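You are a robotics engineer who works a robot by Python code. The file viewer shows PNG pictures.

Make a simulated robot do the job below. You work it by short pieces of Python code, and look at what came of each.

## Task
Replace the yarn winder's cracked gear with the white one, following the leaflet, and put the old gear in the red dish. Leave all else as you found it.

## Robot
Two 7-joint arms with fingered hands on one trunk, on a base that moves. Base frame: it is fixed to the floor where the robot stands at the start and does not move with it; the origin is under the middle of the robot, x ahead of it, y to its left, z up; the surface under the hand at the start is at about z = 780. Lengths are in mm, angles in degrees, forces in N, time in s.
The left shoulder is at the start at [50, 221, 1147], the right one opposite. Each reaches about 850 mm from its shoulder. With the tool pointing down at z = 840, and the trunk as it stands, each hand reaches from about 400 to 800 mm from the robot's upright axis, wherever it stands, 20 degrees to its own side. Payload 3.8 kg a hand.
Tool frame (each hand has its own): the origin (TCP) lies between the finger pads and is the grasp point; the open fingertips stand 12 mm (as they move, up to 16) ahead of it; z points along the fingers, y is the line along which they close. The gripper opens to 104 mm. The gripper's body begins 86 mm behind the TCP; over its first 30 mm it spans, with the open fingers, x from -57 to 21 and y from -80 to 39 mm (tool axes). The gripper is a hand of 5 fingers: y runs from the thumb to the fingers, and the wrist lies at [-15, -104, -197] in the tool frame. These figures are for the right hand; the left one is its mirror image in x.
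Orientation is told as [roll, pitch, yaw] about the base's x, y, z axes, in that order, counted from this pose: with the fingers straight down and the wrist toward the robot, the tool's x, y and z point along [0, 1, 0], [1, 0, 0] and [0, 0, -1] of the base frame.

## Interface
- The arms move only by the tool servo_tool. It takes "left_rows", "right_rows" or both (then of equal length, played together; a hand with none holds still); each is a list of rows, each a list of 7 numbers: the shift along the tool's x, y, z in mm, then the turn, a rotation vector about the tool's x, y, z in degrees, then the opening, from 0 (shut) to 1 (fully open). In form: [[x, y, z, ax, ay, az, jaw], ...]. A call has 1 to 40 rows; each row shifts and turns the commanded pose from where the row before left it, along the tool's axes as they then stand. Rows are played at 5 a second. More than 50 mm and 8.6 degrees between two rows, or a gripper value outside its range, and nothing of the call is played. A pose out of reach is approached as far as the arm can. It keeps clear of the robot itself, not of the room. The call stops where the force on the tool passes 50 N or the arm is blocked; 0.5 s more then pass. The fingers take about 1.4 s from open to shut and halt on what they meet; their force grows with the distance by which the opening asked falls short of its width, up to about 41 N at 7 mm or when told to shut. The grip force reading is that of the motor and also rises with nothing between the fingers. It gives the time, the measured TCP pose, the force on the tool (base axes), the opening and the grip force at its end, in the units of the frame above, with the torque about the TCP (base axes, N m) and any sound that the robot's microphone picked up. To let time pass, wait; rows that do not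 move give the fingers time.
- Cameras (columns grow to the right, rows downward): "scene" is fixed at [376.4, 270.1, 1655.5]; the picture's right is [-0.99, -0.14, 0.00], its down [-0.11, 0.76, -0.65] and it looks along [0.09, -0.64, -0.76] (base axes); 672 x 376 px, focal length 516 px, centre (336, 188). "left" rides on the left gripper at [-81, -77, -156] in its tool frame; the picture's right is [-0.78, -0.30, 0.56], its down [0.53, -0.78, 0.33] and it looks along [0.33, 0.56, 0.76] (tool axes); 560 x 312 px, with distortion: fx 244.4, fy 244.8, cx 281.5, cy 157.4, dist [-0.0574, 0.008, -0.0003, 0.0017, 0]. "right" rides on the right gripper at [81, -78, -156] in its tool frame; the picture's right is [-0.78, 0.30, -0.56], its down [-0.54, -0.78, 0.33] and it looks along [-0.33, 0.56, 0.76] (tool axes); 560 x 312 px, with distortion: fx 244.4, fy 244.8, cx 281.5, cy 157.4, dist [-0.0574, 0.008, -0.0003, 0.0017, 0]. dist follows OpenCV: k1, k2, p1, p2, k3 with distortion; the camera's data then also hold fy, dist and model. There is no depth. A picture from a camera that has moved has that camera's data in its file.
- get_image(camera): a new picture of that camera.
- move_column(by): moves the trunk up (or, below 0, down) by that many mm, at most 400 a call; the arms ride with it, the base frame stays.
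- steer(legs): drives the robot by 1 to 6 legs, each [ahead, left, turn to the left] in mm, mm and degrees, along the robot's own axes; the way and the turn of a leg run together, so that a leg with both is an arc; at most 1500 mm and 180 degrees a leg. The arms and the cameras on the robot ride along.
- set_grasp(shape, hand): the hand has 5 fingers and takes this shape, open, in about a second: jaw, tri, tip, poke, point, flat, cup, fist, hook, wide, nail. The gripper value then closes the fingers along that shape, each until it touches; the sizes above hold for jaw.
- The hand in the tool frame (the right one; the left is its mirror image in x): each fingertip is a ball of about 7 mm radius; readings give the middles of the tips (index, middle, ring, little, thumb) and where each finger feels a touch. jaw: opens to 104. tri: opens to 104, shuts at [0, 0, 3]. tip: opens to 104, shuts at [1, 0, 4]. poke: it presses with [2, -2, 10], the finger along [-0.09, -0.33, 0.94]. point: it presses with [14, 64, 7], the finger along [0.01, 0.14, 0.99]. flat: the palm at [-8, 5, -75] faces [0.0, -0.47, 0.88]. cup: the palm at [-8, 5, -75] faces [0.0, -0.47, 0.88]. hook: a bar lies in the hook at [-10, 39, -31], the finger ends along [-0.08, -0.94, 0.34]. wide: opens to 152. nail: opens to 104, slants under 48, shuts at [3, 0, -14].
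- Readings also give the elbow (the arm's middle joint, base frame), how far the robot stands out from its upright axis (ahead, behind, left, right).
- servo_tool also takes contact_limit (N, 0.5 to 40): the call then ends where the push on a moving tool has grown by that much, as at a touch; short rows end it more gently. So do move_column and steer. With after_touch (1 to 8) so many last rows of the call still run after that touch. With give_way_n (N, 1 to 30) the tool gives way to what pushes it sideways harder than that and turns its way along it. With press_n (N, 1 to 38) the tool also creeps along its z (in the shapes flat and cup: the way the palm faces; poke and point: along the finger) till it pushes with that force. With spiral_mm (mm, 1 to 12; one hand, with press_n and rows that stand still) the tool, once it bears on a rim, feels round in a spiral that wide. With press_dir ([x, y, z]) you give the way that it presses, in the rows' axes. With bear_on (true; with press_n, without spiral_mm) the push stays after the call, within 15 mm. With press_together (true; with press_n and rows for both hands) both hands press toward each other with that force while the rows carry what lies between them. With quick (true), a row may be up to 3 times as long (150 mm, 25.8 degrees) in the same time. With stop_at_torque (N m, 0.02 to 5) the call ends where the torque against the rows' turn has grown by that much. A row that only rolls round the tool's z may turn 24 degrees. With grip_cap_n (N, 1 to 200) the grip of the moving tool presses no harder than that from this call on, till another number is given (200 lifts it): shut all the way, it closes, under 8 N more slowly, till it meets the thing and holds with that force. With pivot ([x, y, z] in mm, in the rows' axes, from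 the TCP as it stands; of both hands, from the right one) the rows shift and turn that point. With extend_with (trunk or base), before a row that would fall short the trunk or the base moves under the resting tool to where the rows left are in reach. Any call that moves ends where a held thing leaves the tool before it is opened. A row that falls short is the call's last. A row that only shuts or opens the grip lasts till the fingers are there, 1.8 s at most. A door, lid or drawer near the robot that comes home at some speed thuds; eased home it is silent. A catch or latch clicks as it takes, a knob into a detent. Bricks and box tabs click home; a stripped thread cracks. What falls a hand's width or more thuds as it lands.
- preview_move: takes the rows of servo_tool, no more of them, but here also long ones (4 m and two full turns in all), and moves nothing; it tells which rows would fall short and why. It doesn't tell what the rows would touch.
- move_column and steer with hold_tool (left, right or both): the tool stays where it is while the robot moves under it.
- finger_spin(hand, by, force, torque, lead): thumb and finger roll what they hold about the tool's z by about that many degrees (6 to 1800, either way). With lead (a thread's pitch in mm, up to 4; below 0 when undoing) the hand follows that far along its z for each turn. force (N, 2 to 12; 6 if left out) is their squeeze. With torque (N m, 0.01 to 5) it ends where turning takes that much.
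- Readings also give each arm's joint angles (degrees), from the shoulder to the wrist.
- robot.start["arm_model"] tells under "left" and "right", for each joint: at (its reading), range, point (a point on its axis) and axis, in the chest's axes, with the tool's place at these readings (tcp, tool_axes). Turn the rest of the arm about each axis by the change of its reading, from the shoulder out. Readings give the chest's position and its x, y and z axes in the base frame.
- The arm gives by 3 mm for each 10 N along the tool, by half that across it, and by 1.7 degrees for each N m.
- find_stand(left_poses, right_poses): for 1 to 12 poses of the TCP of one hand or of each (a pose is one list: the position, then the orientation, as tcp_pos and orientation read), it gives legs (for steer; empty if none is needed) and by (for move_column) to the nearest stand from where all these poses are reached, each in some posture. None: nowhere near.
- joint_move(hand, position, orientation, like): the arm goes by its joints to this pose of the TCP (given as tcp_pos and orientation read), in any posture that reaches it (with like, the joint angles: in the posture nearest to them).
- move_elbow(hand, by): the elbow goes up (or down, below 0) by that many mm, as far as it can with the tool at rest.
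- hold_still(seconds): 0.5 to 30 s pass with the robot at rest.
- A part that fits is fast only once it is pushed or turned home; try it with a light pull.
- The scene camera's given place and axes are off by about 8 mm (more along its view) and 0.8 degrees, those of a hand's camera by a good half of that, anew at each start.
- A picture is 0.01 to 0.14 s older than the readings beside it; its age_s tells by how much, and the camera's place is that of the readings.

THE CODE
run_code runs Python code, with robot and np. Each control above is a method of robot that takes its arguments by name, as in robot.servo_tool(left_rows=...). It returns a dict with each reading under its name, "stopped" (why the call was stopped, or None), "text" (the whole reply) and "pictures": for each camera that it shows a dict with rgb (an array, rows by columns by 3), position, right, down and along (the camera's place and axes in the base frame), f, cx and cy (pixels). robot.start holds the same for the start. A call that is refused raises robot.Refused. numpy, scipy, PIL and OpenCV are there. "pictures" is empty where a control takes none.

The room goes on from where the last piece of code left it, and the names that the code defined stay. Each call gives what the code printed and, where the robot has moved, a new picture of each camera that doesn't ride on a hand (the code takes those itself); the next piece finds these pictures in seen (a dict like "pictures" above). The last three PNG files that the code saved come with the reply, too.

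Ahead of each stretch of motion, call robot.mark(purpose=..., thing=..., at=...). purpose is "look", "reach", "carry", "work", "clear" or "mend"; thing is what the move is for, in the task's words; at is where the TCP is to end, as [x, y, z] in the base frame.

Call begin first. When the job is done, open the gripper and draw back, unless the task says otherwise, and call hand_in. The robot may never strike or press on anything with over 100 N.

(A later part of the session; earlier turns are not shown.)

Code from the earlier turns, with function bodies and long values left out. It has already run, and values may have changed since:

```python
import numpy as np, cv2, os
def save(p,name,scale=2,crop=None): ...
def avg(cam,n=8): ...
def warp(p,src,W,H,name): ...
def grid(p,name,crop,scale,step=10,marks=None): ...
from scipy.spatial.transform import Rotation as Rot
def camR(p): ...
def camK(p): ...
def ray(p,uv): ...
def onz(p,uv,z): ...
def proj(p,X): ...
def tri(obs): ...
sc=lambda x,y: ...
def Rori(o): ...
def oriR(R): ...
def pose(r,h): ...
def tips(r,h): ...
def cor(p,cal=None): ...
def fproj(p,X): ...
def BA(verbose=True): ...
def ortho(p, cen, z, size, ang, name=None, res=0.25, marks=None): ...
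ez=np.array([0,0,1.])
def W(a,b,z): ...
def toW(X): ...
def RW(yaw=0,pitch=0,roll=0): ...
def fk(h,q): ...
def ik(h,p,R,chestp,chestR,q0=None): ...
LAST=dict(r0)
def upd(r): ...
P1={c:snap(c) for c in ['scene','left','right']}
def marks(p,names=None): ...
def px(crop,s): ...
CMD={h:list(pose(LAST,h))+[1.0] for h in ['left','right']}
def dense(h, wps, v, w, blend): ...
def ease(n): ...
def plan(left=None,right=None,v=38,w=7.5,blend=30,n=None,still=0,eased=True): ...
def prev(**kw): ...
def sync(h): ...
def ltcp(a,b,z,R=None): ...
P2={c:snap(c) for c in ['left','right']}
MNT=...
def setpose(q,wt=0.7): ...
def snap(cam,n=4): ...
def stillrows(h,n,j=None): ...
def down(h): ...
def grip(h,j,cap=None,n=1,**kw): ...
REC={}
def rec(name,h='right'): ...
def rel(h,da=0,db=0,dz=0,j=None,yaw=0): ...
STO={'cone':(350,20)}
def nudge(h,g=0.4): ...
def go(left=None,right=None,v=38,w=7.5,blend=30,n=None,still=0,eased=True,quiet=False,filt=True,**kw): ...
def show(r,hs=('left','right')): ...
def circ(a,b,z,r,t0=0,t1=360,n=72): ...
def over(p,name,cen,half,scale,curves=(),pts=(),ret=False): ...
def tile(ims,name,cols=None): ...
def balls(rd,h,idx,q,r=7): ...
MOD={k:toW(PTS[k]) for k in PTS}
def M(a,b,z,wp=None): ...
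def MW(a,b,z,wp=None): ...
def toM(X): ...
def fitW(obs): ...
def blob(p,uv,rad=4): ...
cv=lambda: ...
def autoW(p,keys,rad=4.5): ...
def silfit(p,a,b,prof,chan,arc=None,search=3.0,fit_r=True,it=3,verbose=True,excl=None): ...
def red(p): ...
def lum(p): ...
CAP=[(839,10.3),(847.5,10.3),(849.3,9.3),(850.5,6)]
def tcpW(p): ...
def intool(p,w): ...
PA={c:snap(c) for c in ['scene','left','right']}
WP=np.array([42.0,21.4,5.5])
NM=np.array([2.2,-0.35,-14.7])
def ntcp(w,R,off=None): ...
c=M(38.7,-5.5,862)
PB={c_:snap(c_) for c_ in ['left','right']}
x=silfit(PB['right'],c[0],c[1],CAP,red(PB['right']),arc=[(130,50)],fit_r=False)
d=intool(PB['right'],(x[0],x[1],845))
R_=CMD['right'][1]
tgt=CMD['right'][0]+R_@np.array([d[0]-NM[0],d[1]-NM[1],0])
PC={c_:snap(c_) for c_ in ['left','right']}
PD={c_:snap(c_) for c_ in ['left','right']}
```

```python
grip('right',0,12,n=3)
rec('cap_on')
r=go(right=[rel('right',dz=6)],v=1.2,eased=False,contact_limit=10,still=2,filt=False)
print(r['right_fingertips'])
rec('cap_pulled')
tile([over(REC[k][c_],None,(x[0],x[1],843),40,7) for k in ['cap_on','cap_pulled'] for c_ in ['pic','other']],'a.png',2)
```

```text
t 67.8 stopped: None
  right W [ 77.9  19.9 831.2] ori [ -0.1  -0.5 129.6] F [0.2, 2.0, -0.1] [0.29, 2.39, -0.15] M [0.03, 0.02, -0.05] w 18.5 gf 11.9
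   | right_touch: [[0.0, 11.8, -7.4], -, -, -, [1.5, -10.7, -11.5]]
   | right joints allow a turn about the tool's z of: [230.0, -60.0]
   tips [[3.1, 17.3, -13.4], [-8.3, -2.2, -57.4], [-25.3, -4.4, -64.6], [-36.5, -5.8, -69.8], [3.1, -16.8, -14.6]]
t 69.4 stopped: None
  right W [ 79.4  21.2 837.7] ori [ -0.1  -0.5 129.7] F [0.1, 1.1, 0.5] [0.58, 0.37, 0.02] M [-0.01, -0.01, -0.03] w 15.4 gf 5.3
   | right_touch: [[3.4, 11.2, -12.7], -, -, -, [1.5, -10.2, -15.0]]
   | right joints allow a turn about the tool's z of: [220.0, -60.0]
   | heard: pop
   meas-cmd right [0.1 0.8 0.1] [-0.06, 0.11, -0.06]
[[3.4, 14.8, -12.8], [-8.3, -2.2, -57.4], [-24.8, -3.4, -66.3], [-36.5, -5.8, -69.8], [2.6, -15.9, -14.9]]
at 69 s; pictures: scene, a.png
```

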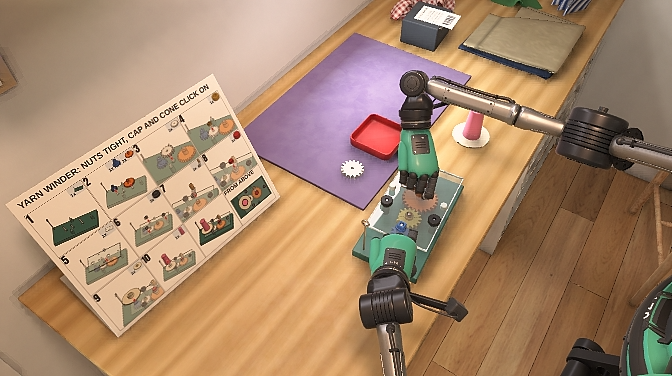

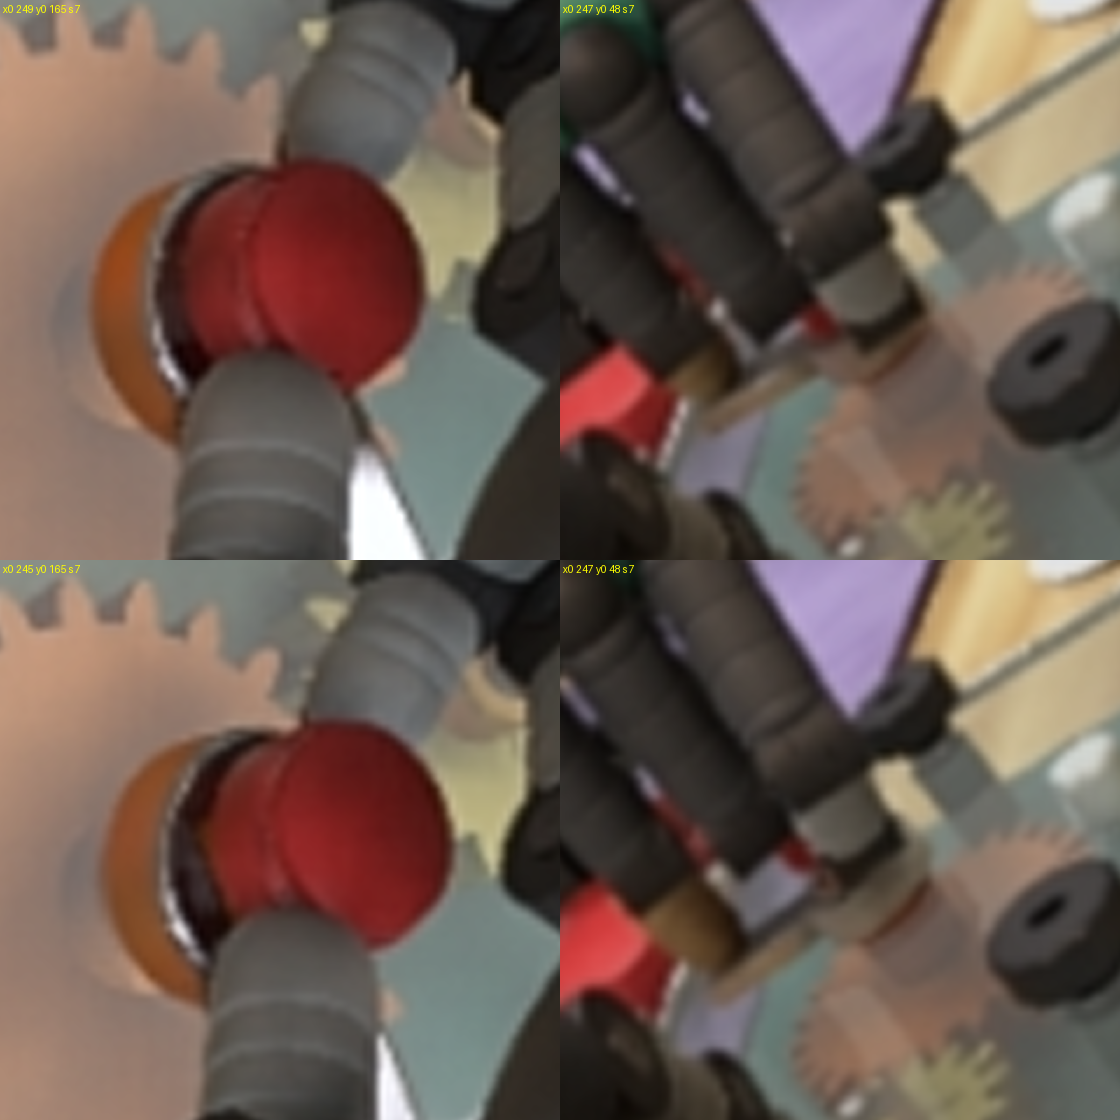

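```python
STO['cap']=(250,-50);Rs=RW(60)
robot.mark(purpose='carry',thing='red cap',at=ntcp((250,-50,787),Rs).tolist())
Rw=[rel('right',dz=32),(ntcp((165,0,885),RW(95)),RW(95)),(ntcp((250,-50,850),Rs),Rs),(ntcp((250,-50,797),Rs),Rs)]
r=go(right=Rw,v=30,blend=25,grip_cap_n=7)
q=snap('right');ql=snap('left')
r=go(right=[rel('right',dz=-14)],v=1.6,eased=False,contact_limit=2)
rec('cap_down')
tile([over(p,None,(250,-50,z),45,7) for p,z in [(q,795),(REC['cap_down']['pic'],785)]]+[over(ql,None,M(39,-6,838),35,9)],'a.png')
```

```text
t 72.6 stopped: None
  right W [252.3 -47.5 782.3] ori [ 0.1  0.1 60.1] F [-0.7, -0.4, 0.7]  M [0.01, 0.03, 0.0] w 16.4 gf 3.1
   | right_touch: [[3.2, 10.7, -13.1], -, -, -, [1.9, -10.0, -14.8]]
   | right joints allow a turn about the tool's z of: [150.0, -120.0]
   meas-cmd right [1.5 0.4 0. ] [-0.14, -0.04, 0.1]
t 74.7 stopped: stopped in row 8 (right hand): the force on the tool changed by as much as was asked; the commanded pose now lies on the row's line, as far along as the tool got
  right W [250.7 -47.9 773.7] ori [ 0.   0.1 60.1] F [-0.2, 0.3, 1.0]  M [0.01, 0.0, 0.0] w 16.5 gf 4.0
   | right_touch: [[4.2, 11.3, -11.5], -, -, -, [1.9, -11.0, -15.8]]
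   | right joints allow a turn about the tool's z of: [210.0, -120.0]
   meas-cmd right [-0.7 -0.1 -0. ] [0.0, -0.07, 0.06]
at 75 s; pictures: scene, a.png
```

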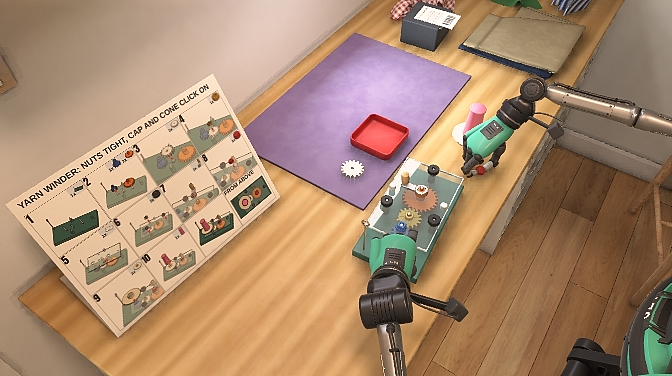

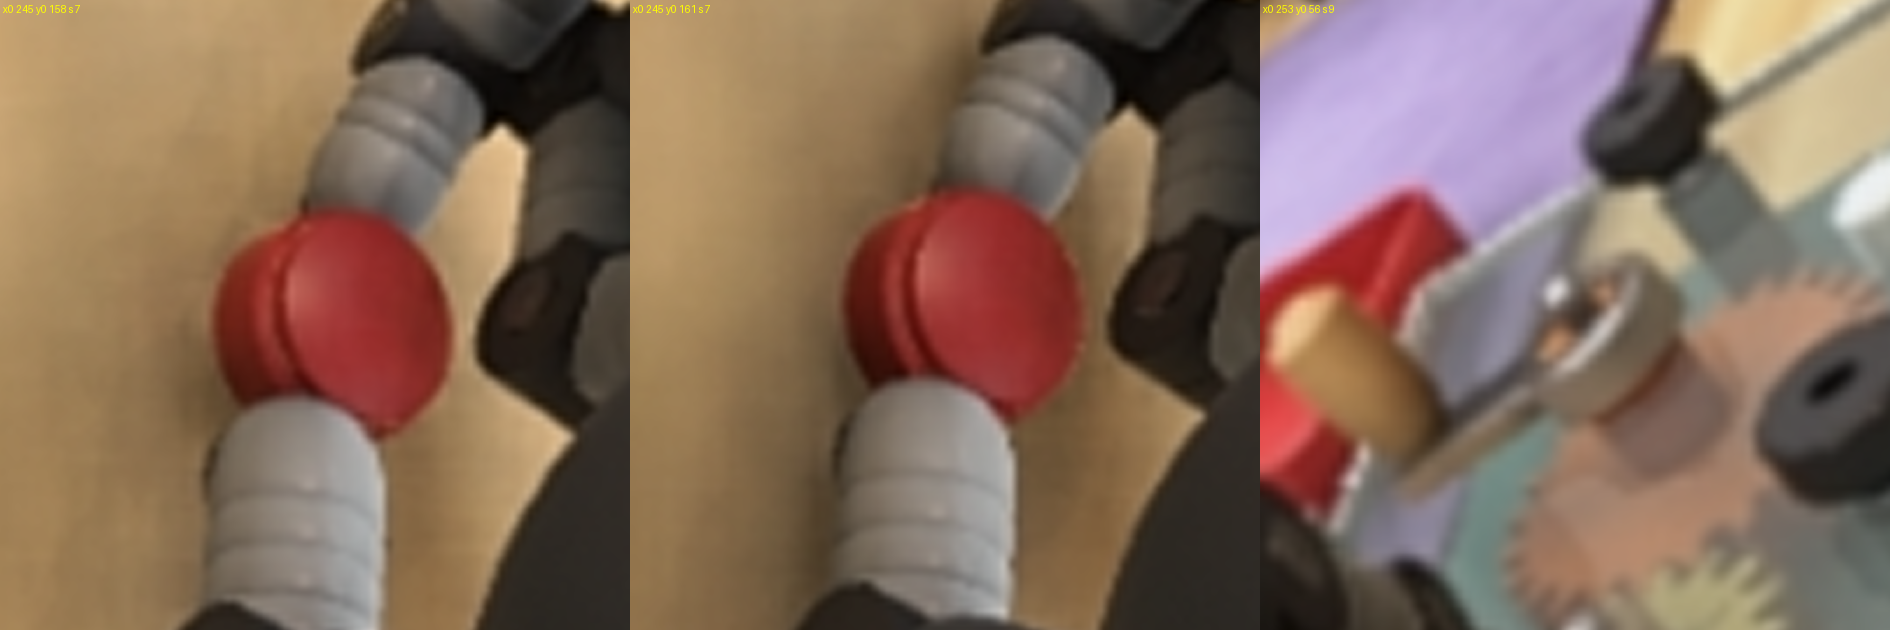

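```python
robot.mark(purpose='clear',thing='red cap',at=W(240,-20,835).tolist())
r=go(right=[rel('right',j=0.29)],n=1,quiet=True,filt=False)
rec('cap_rel')
Rp=RW(15)@Rot.from_euler('y',20,degrees=True).as_matrix()
r=go(right=[rel('right',dz=32),(W(228,25,845),RW(30))],v=28,blend=20)
r=upd(robot.set_grasp(shape='tip',hand='right'));CMD['right'][2]=1.0;print(r['right_fingertips'])
IT=np.array([1.5,7,4.])
p0=M(128.5+6.5,35,791);u=np.array([135,35,791])-p0;print(p0,u)
un=u/np.linalg.norm(u)
robot.mark(purpose='mend',thing='yarn winder (push back to its place)',at=ntcp((135,35,791),Rp,IT).tolist())
Rw=[(ntcp(p0-16*un+[0,0,35],Rp,IT),Rp,0.1),(ntcp(p0-10*un,Rp,IT),Rp,0.0)]
r=go(right=Rw,v=14,w=5,blend=10,still=2)
print(r['right_fingertips'],[toM(t) for t in tips(r,'right')[[0,4]]])
q=snap('right');save(q,'a.png',2.5)
```

```text
t 78.0 stopped: None
  right W [226.9  24.9 844.1] ori [-0.3  0.2 30.1] F [-0.2, -0.5, -0.3]  M [0.0, -0.01, -0.03] w 30.4 gf 0.0
   | right joints allow a turn about the tool's z of: [200.0, -90.0]
   meas-cmd right [-1.1 -0.1 -0.9] [-0.02, -0.36, 0.1]
[[0.4, 54.6, 4.1], [-9.4, -4.3, -47.1], [-24.5, -8.0, -54.8], [-37.2, -8.3, -62.3], [1.2, -58.3, 1.9]]
[173.   69.2 791. ] [-38.  -34.2   0. ]
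t 82.0 stopped: None
  right W [183.3  69.4 793.7] ori [20.  -0.1 15.2] F [-0.4, 0.1, -0.9] [-0.2, -0.17, -0.15] M [-0.03, -0.04, 0.01] w 0.1 gf 6.7
   | right joints allow a turn about the tool's z of: [130.0, -40.0]
   meas-cmd right [-1.7 -0.4 -0.5] [0.1, 0.03, 0.2]
[[1.7, 3.8, 4.6], [-8.8, -3.9, -50.6], [-25.1, -6.9, -58.3], [-35.7, -8.3, -64.2], [0.5, -6.9, 3.3]] [array([141.5,  37.5, 790. ]), array([144.8,  27.2, 790.8])]
at 82 s; pictures: scene, a.png
```

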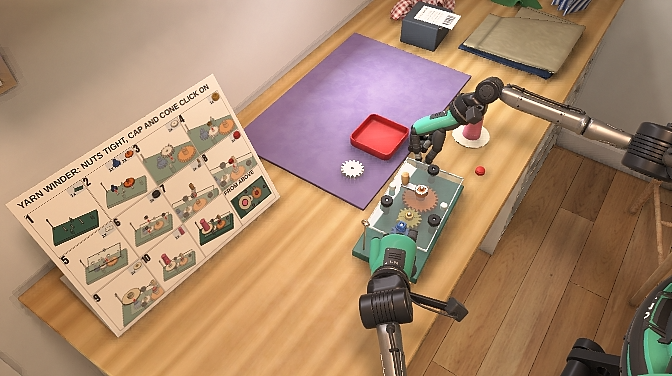

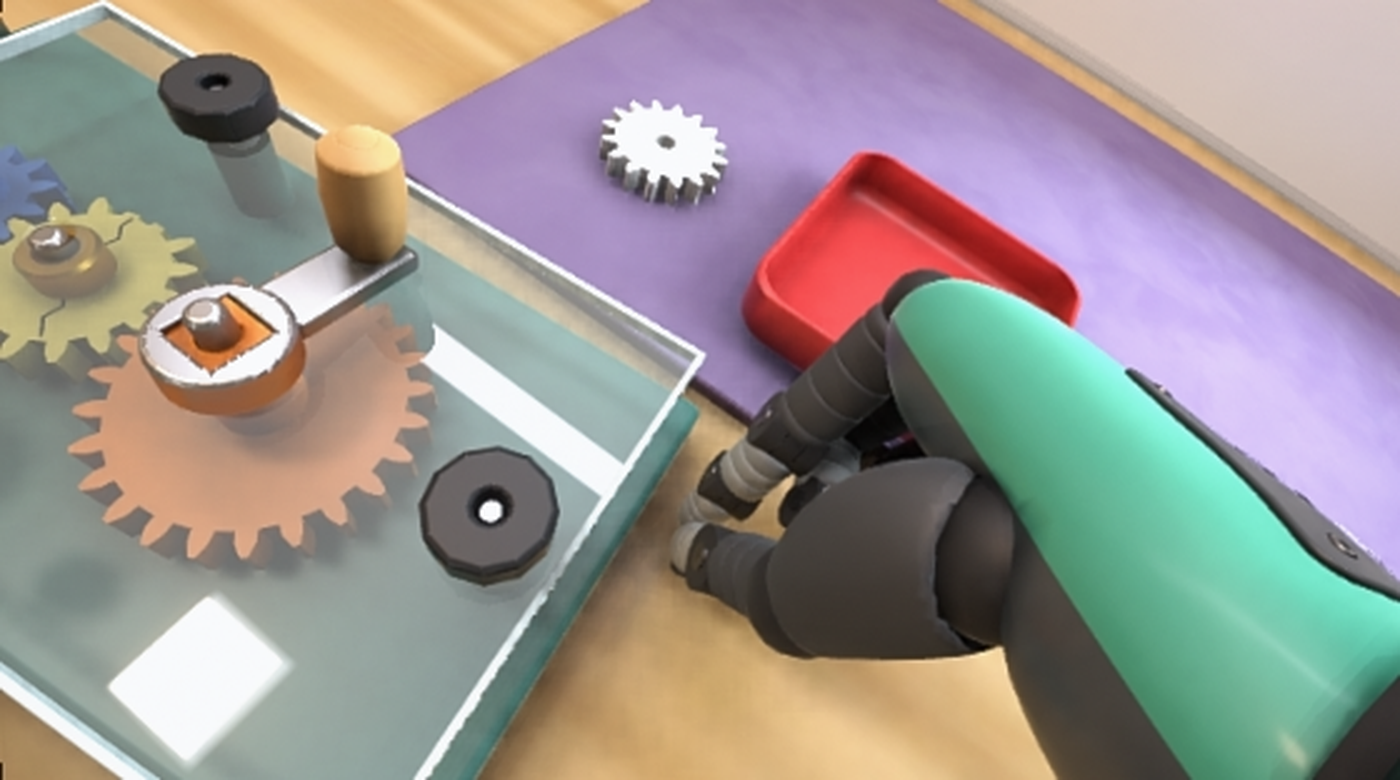

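```python
PE=q
r=go(right=[(ntcp(np.array([135,35,791])+2.5*un,Rp,IT),)],v=5,contact_limit=22,filt=False,still=1)
PF={c_:snap(c_) for c_ in ['scene','left','right']}
grid(PF['scene'],'s.png',(335,160,485,310),8,marks=marks(PF['scene']))
grid(PF['right'],'a.png',(0,0,320,312),4,step=20,marks=marks(PF['right']))
```

```text
t 85.8 stopped: None
  right W [144.7  29.  794.5] ori [19.6 -0.2 14.6] F [0.1, -13.1, -1.3]  M [-0.1, 0.03, -0.16] w 0.1 gf 6.5
   | right_touch: [[3.3, 6.5, 8.4], -, -, -, -]
   | right joints allow a turn about the tool's z of: [160.0, -80.0]
   meas-cmd right [7.  1.7 0.3] [0.26, -0.35, -0.48]
at 89 s; pictures: scene, s.png, a.png
```

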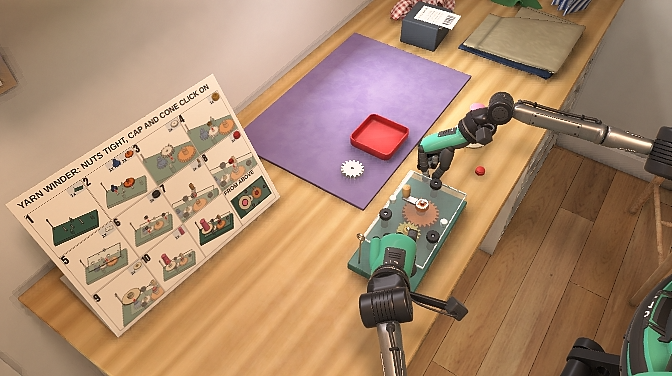

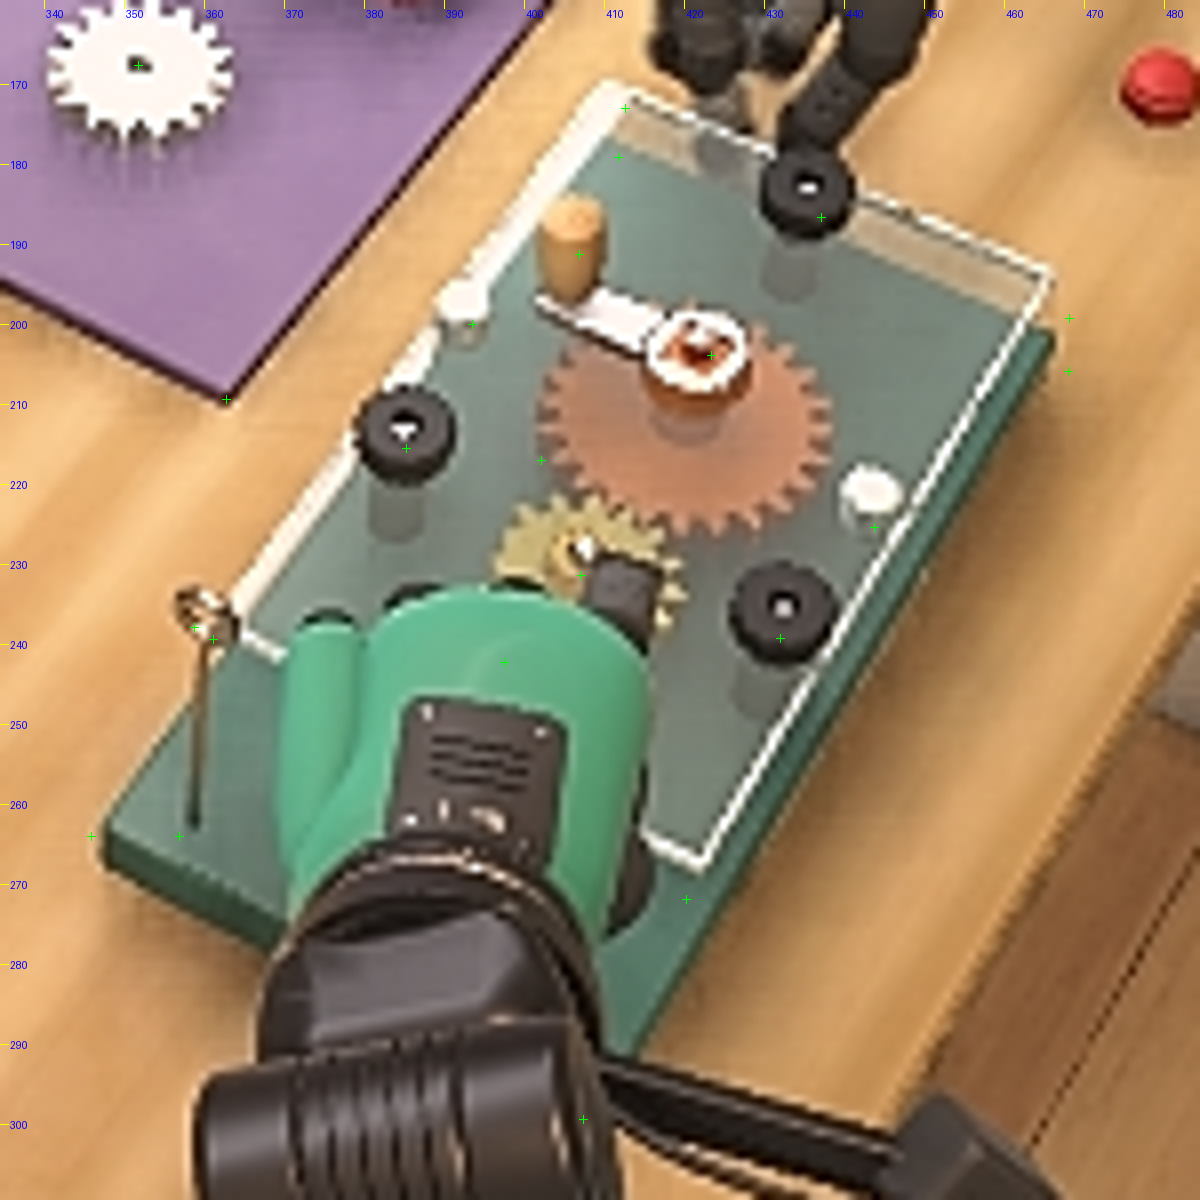

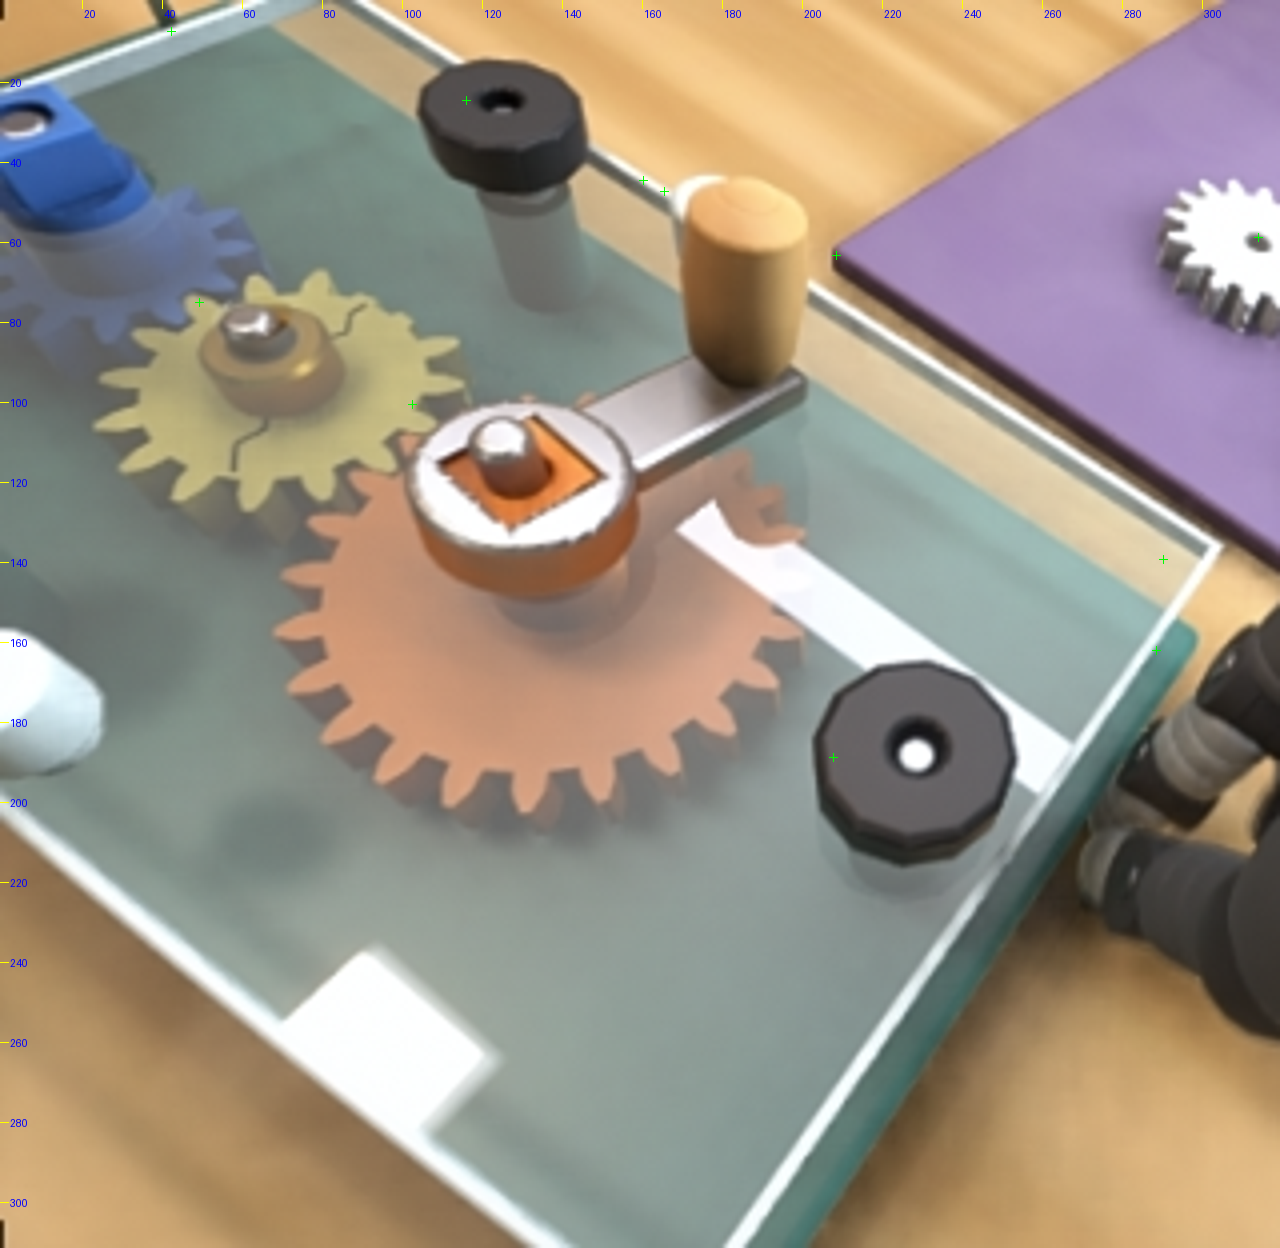

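```python
WP_old=WP.copy()
WP=fitW([(PF['scene'],k,sc(*xy)) for k,xy in dict(nutA=(404,428),nutB=(784,607),nutC=(808,188),knob2=(870,489),cov3=(1050,272),cov4=(700,866),basec=(103,839),guide=(194,826),idl=(583,546),b3=(1055,338)).items()])
f=px((0,0),4)
WP=fitW([(PF['right'],k,f(*xy)) for k,xy in dict(nutC=(916,755),idl=(246,323),blue=(27,121),cov1=(1215,548),b4=(1195,630),nutA=(502,105)).items()])
R5=cor(PF['right'])
mt=tri([(R5,f(834,248)),(cor(P1['left']),px((310,155),7)(421,236)),(cor(P2['right']),px((110,130),7)(1293,643))]);print('mat top',toW(mt[0]),mt[1])
o,d=ray(R5,f(836,268));s=np.dot(mt[0][:2]-o[:2],d[:2])/np.dot(d[:2],d[:2]);print('mat bottom z',(o+s*d)[2])
def box(a0,a1,b0,b1,z): 
    t=np.linspace(0,1,12)[:,None];C=np.array([MW(a0,b0,z),MW(a1,b0,z),MW(a1,b1,z),MW(a0,b1,z)])
    return np.vstack([C[i]*(1-t)+C[(i+1)%4]*t for i in range(4)])
ca,cb=38.7,-5.5
cvs=[circ(*M(ca,cb,838),14),circ(*M(ca,cb,829),14),box(ca-8,ca+8,cb+12,cb+47,838),box(ca-8,ca+8,cb+12,cb+47,834),box(ca-7.5,ca+7.5,cb-7.5,cb+7.5,838),circ(*M(ca,cb,845),3.7),circ(*M(ca,cb+39,862),8.5)]
tile([over(PF['right'],None,M(39,10,840),60,7,cvs),over(PF['left'],None,M(39,10,840),40,10.5,cvs)],'a.png')
ia,ib=-21.5,-5.7
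cvs=[circ(*M(ia,ib,z),r_) for z,r_ in [(811,27),(801,27),(811,9),(819,9),(824,3.7)]]
tile([over(PF['right'],None,M(ia,ib,810),60,7,cvs),over(PA['right'],None,M(ia,ib,810,WP_old),40,10.5,[circ(*M(ia,ib,z,WP_old),r_) for z,r_ in [(811,27),(811,9),(819,9)]])],'b.png')
```

```text
pose [6.52, 4.36, 2.42] res [[0.0, 0.3], [-0.0, -0.1], [-0.7, -0.1], [0.3, 0.5], [0.1, 1.0], [0.5, 0.3], [0.4, -1.4], [-0.0, -0.1], [-0.0, 0.6], [-0.7, -0.7]]
pose [7.29, 3.64, 2.05] res [[0.4, -1.3], [0.8, -1.1], [-1.5, 0.0], [-1.1, -0.0], [0.8, 1.9], [0.5, 1.3]]
mat top [  4.  111.9 785.8] [np.float64(0.10543895536713503), np.float64(0.3701758253225266), np.float64(0.29458656521372134)]
mat bottom z 779.8383845093305
at 89 s; pictures: a.png, b.png
```

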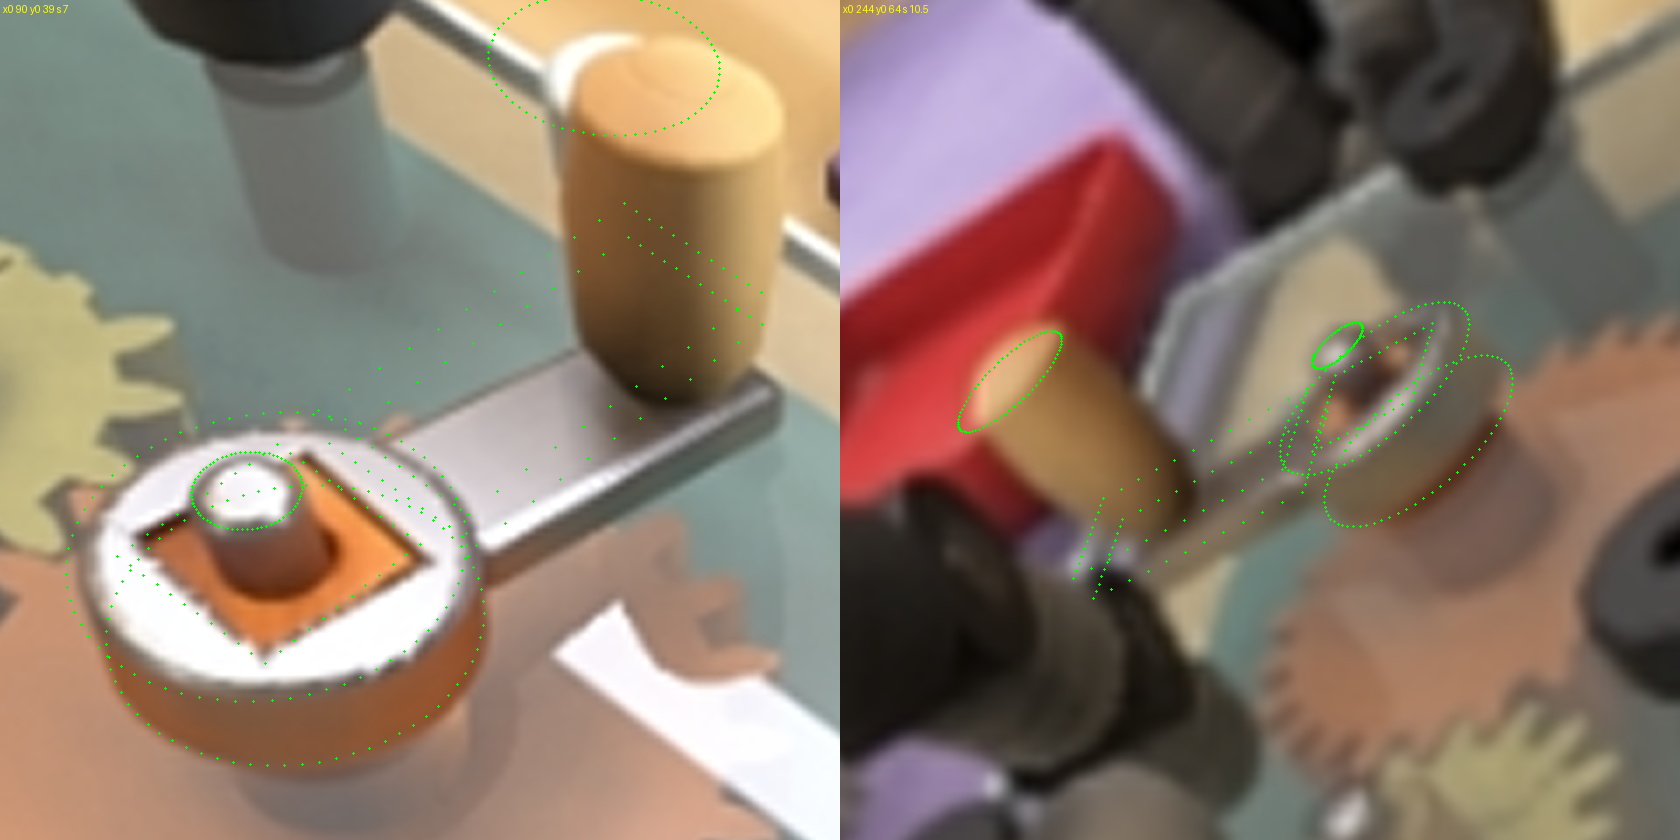

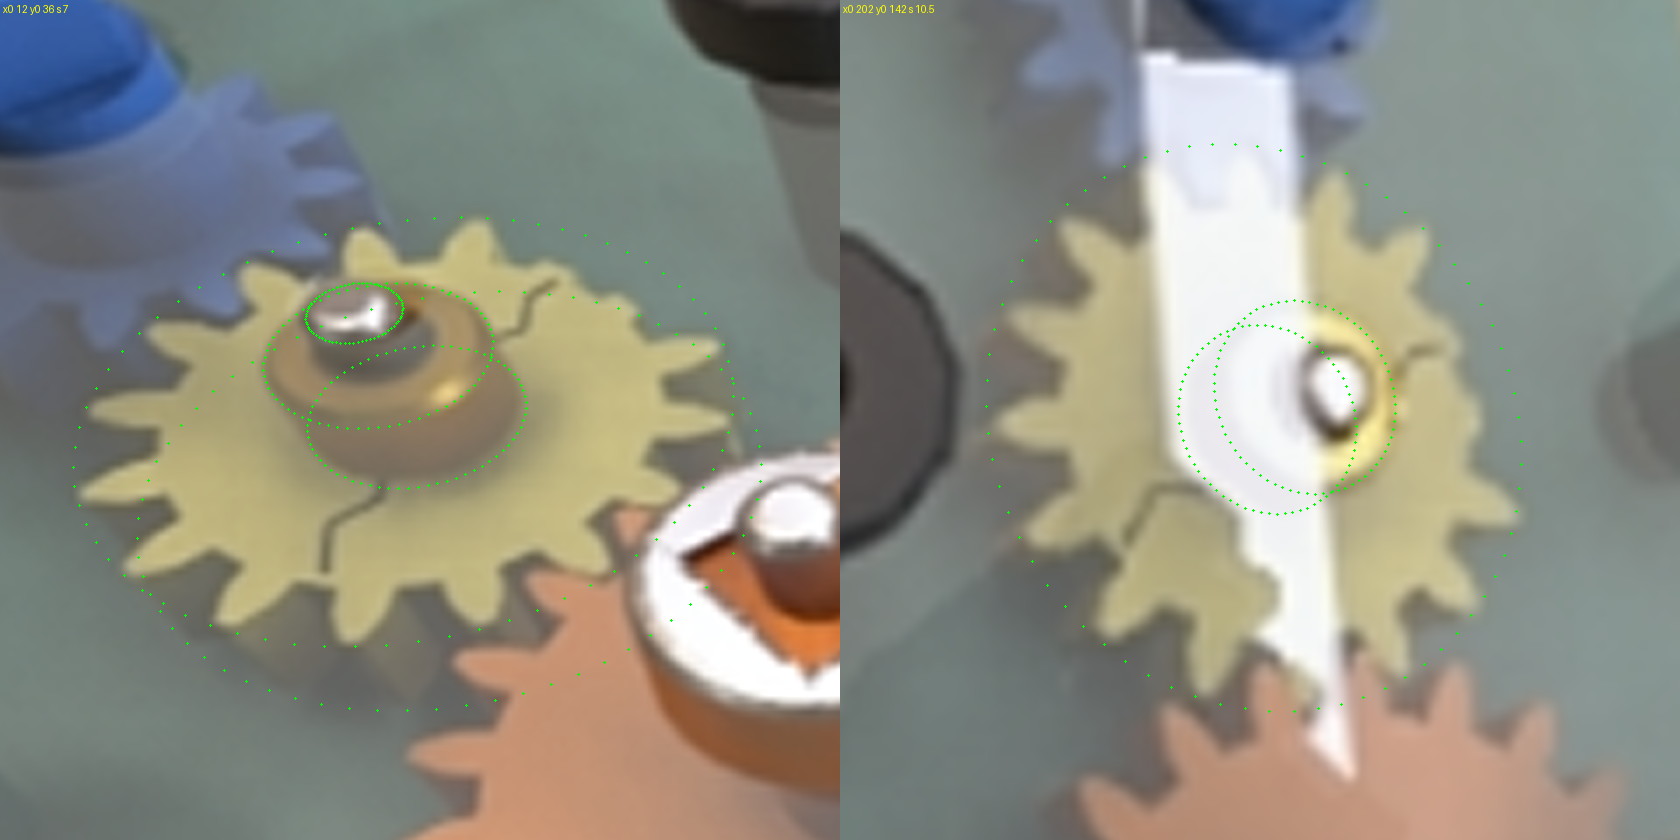

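```python
k=toM(onz(R5,px((90,39),7)(678,103),862));print(k)
k2=tri([(R5,px((90,39),7)(678,103)),(cor(PF['left']),px((244,64),10.5)(1010-840,378))]);print(toM(k2[0]),k2[1])
e1=toM(onz(R5,px((90,39),7)(482,548),837.5));e2=toM(onz(R5,px((90,39),7)(778,392),837.5));print('arm edge',e1,e2,np.degrees(np.arctan2(*(e2-e1)[1::-1])))
WP=np.array([7.0,4.0,2.2])
TM=np.array([0.8,-0.8,3.5])  # middle between the tips, shape tip
c=M(38.7,-5.5,858);Rk=RW(84)
Lw=[(ltcp(-172,-78,885,RW(-67,-15)),RW(-67,-15))]
Rw=[rel('right',14,8,12),(W(160,25,868),RW(35),0.15),(W(100,5,890),RW(70),0.38),(ntcp(c,Rk,TM),Rk,0.38)]
prev(left=Lw,right=Rw,v=26)
robot.mark(purpose='reach',thing='crank',at=ntcp((c[0],c[1],834.5),Rk,TM).tolist())
r=go(left=Lw,right=Rw,v=26,blend=22,grip_cap_n=10)
print(r['right_fingertips'])
PG={c_:snap(c_) for c_ in ['left','right']}
over(PG['right'],'a.png',M(39,-5,838),90,6,[circ(*M(38.7,-5.5,838),13),circ(*M(38.7,-5.5,829),13)]+balls(LAST,'right',[0,4],PG['right'],6.7),pts=[MW(*MOD[k]) for k in ['nutB','nutC','blue','idl','knob2']])
```

```text
[ 45.5  33.9 862. ]
[ 43.4  36.3 860.1] [np.float64(0.5019335756129303), np.float64(0.5019335756130054)]
arm edge [ 49.5   5.  837.5] [ 55.3  33.6 837.5] 78.64340860530038
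14 rows: every row is in reach
left fingertips at the last pose, as now bent (base frame): [[316.0, -180.0, 885.0], [343.0, -100.0, 922.0], [358.0, -96.0, 927.0], [370.0, -95.0, 931.0], [314.0, -143.0, 903.0]]
right fingertips at the last pose, as now bent (base frame): [[298.0, -407.0, 859.0], [302.0, -420.0, 914.0], [315.0, -430.0, 921.0], [323.0, -437.0, 928.0], [294.0, -418.0, 860.0]]
t 95.0 stopped: None
  left W [-233.3  -89.   867.1] ori [  0.1 -15.1 -67.2] F [-1.2, 0.2, -0.5]  M [-0.03, 0.0, -0.01] w 96.1 gf 0.1
  right W [ 46.1   1.8 864. ] ori [-0.2  0.1 83.7] F [0.1, 0.1, -0.1]  M [0.02, 0.04, 0.0] w 39.1 gf 0.1
   | left joints allow a turn about the tool's z of: [180.0, -110.0]
   | right joints allow a turn about the tool's z of: [210.0, -120.0]
   meas-cmd left [-1.   0.4 -1.4] [0.13, -0.05, -0.17]
   meas-cmd right [0.9 0.9 2.5] [0.19, -0.12, -0.3]
[[-0.4, 27.1, 3.8], [-8.7, -3.5, -47.2], [-25.2, -6.8, -55.1], [-36.5, -7.4, -62.8], [-0.4, -27.2, 2.9]]
at 95 s; pictures: scene, a.png
```

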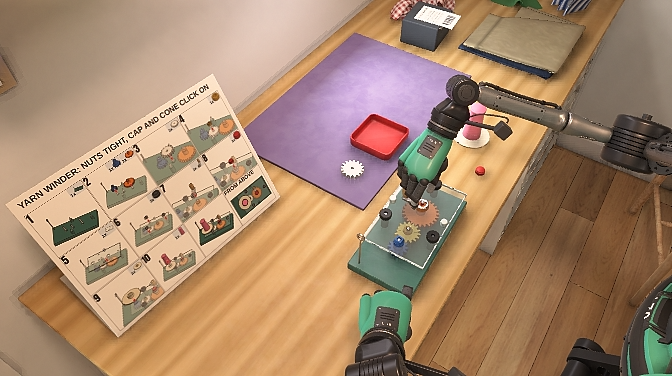

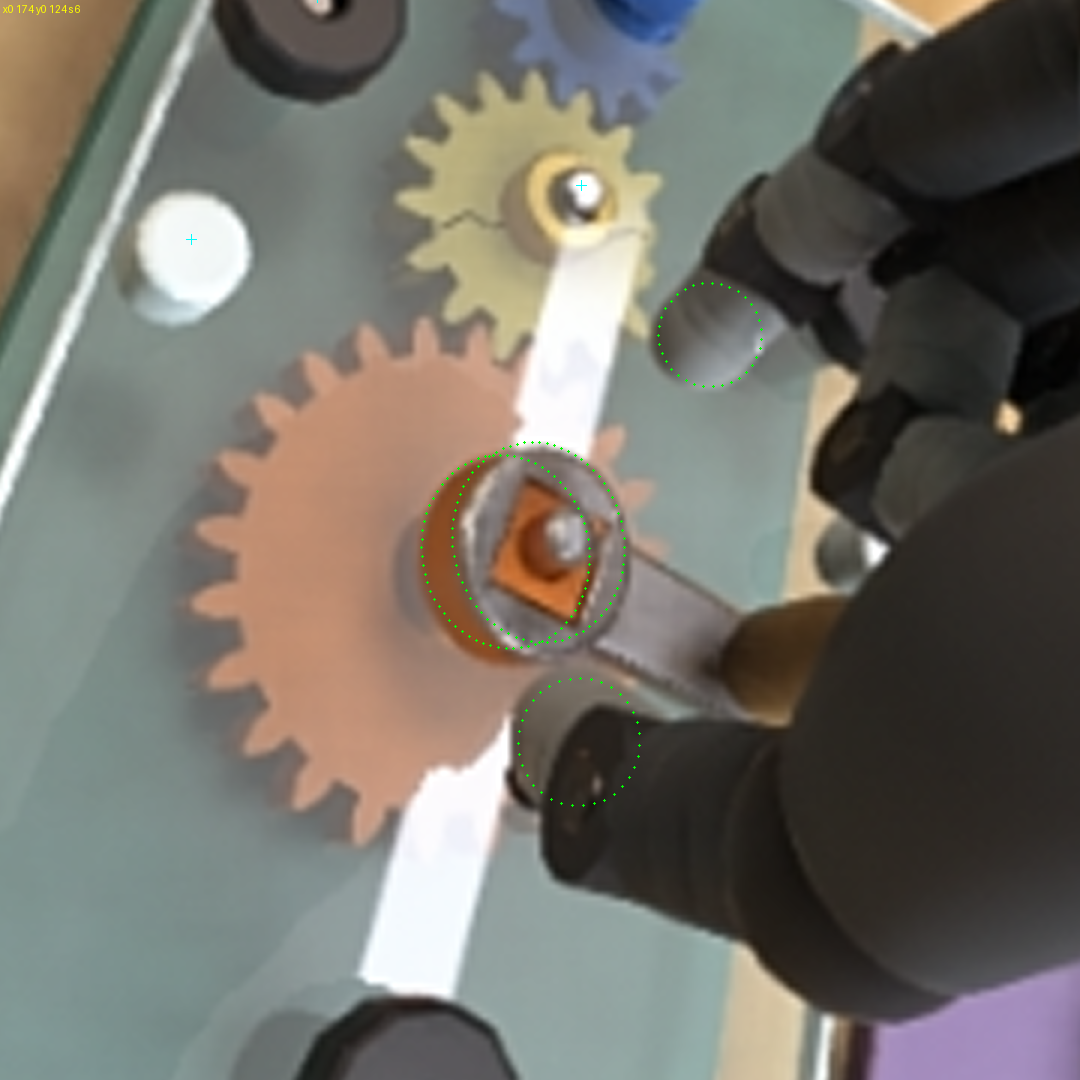

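```python
PV={'left':1.0,'right':1.0};FREE={'left':True,'right':True}
def measured(h):
    q=robot.get_image(camera=h)['pictures'][h];q['cam']=h;q['rd']=dict(LAST);setpose(q,0.6);return tcpW(q)
def kal(h,dist):
    p,R=measured(h);PV[h]+=(0.15+0.004*dist)**2
    if np.linalg.norm(p-CMD[h][0])>3.5: PV[h]+=9
    g=PV[h]/(PV[h]+0.45);PV[h]*=1-g
    CMD[h][0]=CMD[h][0]+g*(p-CMD[h][0])
    CMD[h][1]=Rot.from_rotvec(g*Rot.from_matrix(R@CMD[h][1].T).as_rotvec()).as_matrix()@CMD[h][1]
_go=go
def go(left=None,right=None,filt=True,**kw):
    p0={h:CMD[h][0].copy() for h in CMD};R0_={h:CMD[h][1].copy() for h in CMD}
    r=_go(left,right,filt=False,**kw)
    for h,x in (('left',left),('right',right)):
        if not x: continue
        FREE[h]=np.linalg.norm(r[h+'_ft_force'])<2.8 and not r.get('stopped') and 'press_n' not in kw
        if r.get('stopped') or 'press_n' in kw: PV[h]+=1
        if filt and FREE[h]:
            kal(h,np.linalg.norm(CMD[h][0]-p0[h])+3*np.degrees(Rot.from_matrix(R0_[h].T@CMD[h][1]).magnitude()))
            if not kw.get('quiet'): print('   est',h,toW(CMD[h][0]))
    return r
def snap(cam,n=4):
    p=avg(cam,n);p['cam']=cam;p['rd']=dict(LAST)
    if cam=='scene': return p
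    setpose(p,0.6)
    t,R=tcpW(p)
    if FREE[cam] and np.linalg.norm(t-CMD[cam][0])<2.5:
        t,R=CMD[cam][:2];p['position']=t+R@MNT[cam][0];p['right'],p['down'],p['along']=MNT[cam][1]@R.T
    return p
print(toW(measured('right')[0]),toW(CMD['right'][0]))
CMD['right'][0]=0.5*(measured('right')[0]+ntcp(c,Rk,TM));CMD['right'][1]=measured('right')[1];PV['right']=0.4
q=snap('right');Rq=cor(q)
f=px((174,124),6)
sq=np.array([onz(Rq,f(*xy),838) for xy in [(529,477),(611,526),(579,626),(489,581)]]);print([toW(s) for s in sq])
cc=toW(sq.mean(0));ax=toW(onz(Rq,f(565,535),845));print('hub',cc,'axle',ax,'in tool',intool(q,(cc[0],cc[1],834.5)))
def sqang(S):
    S=np.array([toW(s)[:2] for s in S]);E=np.roll(S,-1,0)-S;z=np.sum(np.exp(4j*np.arctan2(E[:,1],E[:,0])));return np.degrees(np.angle(z))/4,np.linalg.norm(E,axis=1)
print(sqang(sq))
```

```text
[ 45.8   0.7 863.3] [ 46.1   1.8 864. ]
[array([ 38.6,  -5.2, 838. ]), array([ 40.2,   8.5, 838. ]), array([ 54.5,   7.3, 838. ]), array([ 53.4,  -6.8, 838. ])]
hub [ 46.7   0.9 838. ] axle [ 46.4  -1.6 845. ] in tool [-0.2 -1.1 27.9]
(np.float64(-5.4924714816808375), array([13.8, 14.3, 14.2, 14.9]))
at 95 s; pictures: none, as the robot has not moved
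```

```python
r=go(right=[(W(46.5,0.7,838.6),RW(84.3),0.35)],v=8)
grip('right',0,8,n=4)
rec('crank_on')
robot.mark(purpose='carry',thing='crank',at=W(225,82,790).tolist())
r=go(right=[rel('right',dz=20)],v=3.5,contact_limit=5)
print(r['right_fingertips'])
rec('crank_up')
tile([over(REC[k]['pic'],None,(46.5,5,z),55,6.5) for k,z in [('crank_on',838),('crank_up',858)]],'a.png')
```

```text
t 96.2 stopped: None
  right W [ 46.8   2.2 839.1] ori [-0.2  0.  84.3] F [0.8, -0.4, 2.5]  M [0.08, -0.03, -0.02] w 38.1 gf 0.1
   | right joints allow a turn about the tool's z of: [140.0, -120.0]
   meas-cmd right [0.3 1.5 0.5] [0.2, -0.02, 0.0]
   est right [ 46.3   1.1 838.8]
t 97.5 stopped: None
  right W [ 47.3   1.5 839.1] ori [-0.2  0.  84.3] F [1.5, -1.3, 9.4] [0.89, -0.88, 3.24] M [0.17, -0.02, -0.05] w 16.0 gf 7.6
   | right_touch: [[0.9, 13.5, 3.7], -, -, -, [-0.1, -14.0, 3.0]]
   | right joints allow a turn about the tool's z of: [140.0, -120.0]
   tips [[0.3, 16.5, 3.9], [-7.9, -3.6, -47.0], [-25.2, -6.8, -55.1], [-36.5, -7.4, -62.8], [-1.3, -17.7, 3.1]]
t 99.7 stopped: None
  right W [ 47.5   1.2 858.2] ori [ 0.2 -0.1 84.3] F [-0.4, -0.2, -0.6]  M [0.05, 0.0, -0.01] w 15.1 gf 8.3
   | right_touch: [[0.7, 13.0, 3.5], -, -, -, [0.3, -13.1, 3.4]]
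   | right joints allow a turn about the tool's z of: [210.0, -120.0]
   meas-cmd right [ 1.2  0.1 -0.6] [-0.26, 0.12, 0.02]
   est right [ 46.5   0.9 858.5]
[[0.8, 14.3, 3.5], [-7.6, -2.8, -58.0], [-25.1, -5.2, -64.8], [-36.8, -5.8, -69.6], [-1.2, -15.8, 2.7]]
at 100 s; pictures: scene, a.png
```

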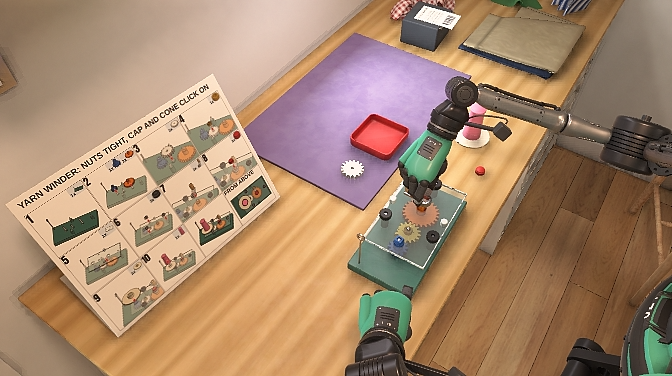

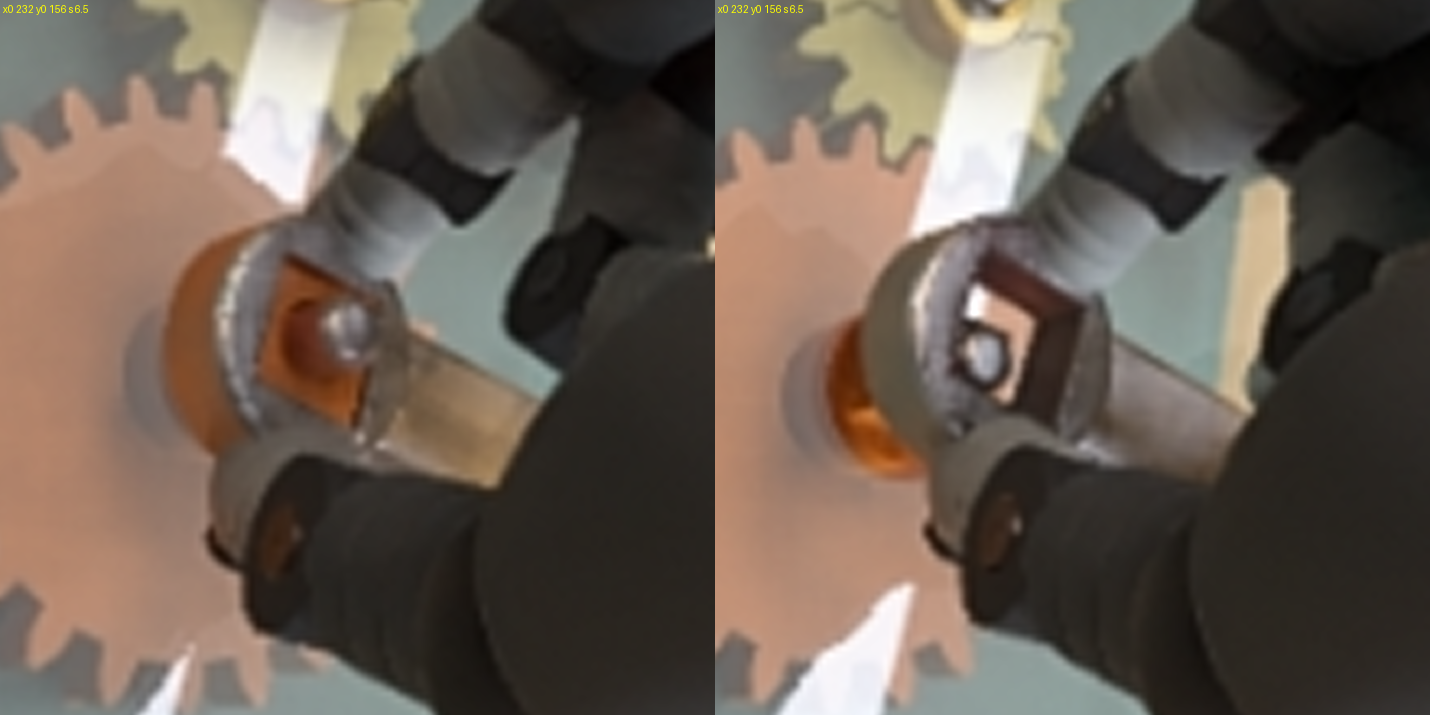

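```python
r=go(right=[rel('right',dz=22),(W(150,45,880),),(W(225,76,850),RW(88)),(W(225,76,801),RW(88))],v=30,blend=22)
r=go(right=[rel('right',dz=-13)],v=1.5,eased=False,contact_limit=2)
rec('crank_down')
tile([over(REC['crank_down']['pic'],None,(225,85,790),60,7)],'a.png')
print(LAST['right_fingertips'])
```

```text
t 102.0 stopped: stopped in row 10 (right hand): the held thing left the tool; the commanded pose is now the measured one
  right W [208.3  70.9 855.2] ori [ 0.2 -0.5 87.5] F [-0.1, 0.2, 1.5]  M [-0.03, 0.03, 0.01] w 2.0 gf 0.1
   | right hand out of reach, approached as far as the arm can: row 9 (row 9: the arm is stretched; short by 10.0 mm and 0.0 degrees)
   | right joints allow a turn about the tool's z of: [220.0, 0.0]
   meas-cmd right [-1.   1.5 -0.9] [-0.17, 0.5, 0.27]
t 104.3 stopped: None
  right W [208.   70.4 843.6] ori [ 0.2 -0.7 87.4] F [-0.7, -0.1, 0.4]  M [-0.01, -0.04, -0.01] w 0.0 gf 7.9
   | right joints allow a turn about the tool's z of: [220.0, 0.0]
   meas-cmd right [-1.2  0.9  0.5] [-0.16, 0.7, 0.17]
   est right [208.3  69.6 843.1]
[[2.3, 4.1, 3.4], [-9.6, -2.7, -57.0], [-25.2, -5.0, -63.7], [-36.6, -5.7, -69.3], [-1.0, -5.5, 2.4]]
at 107 s; pictures: scene, a.png
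```

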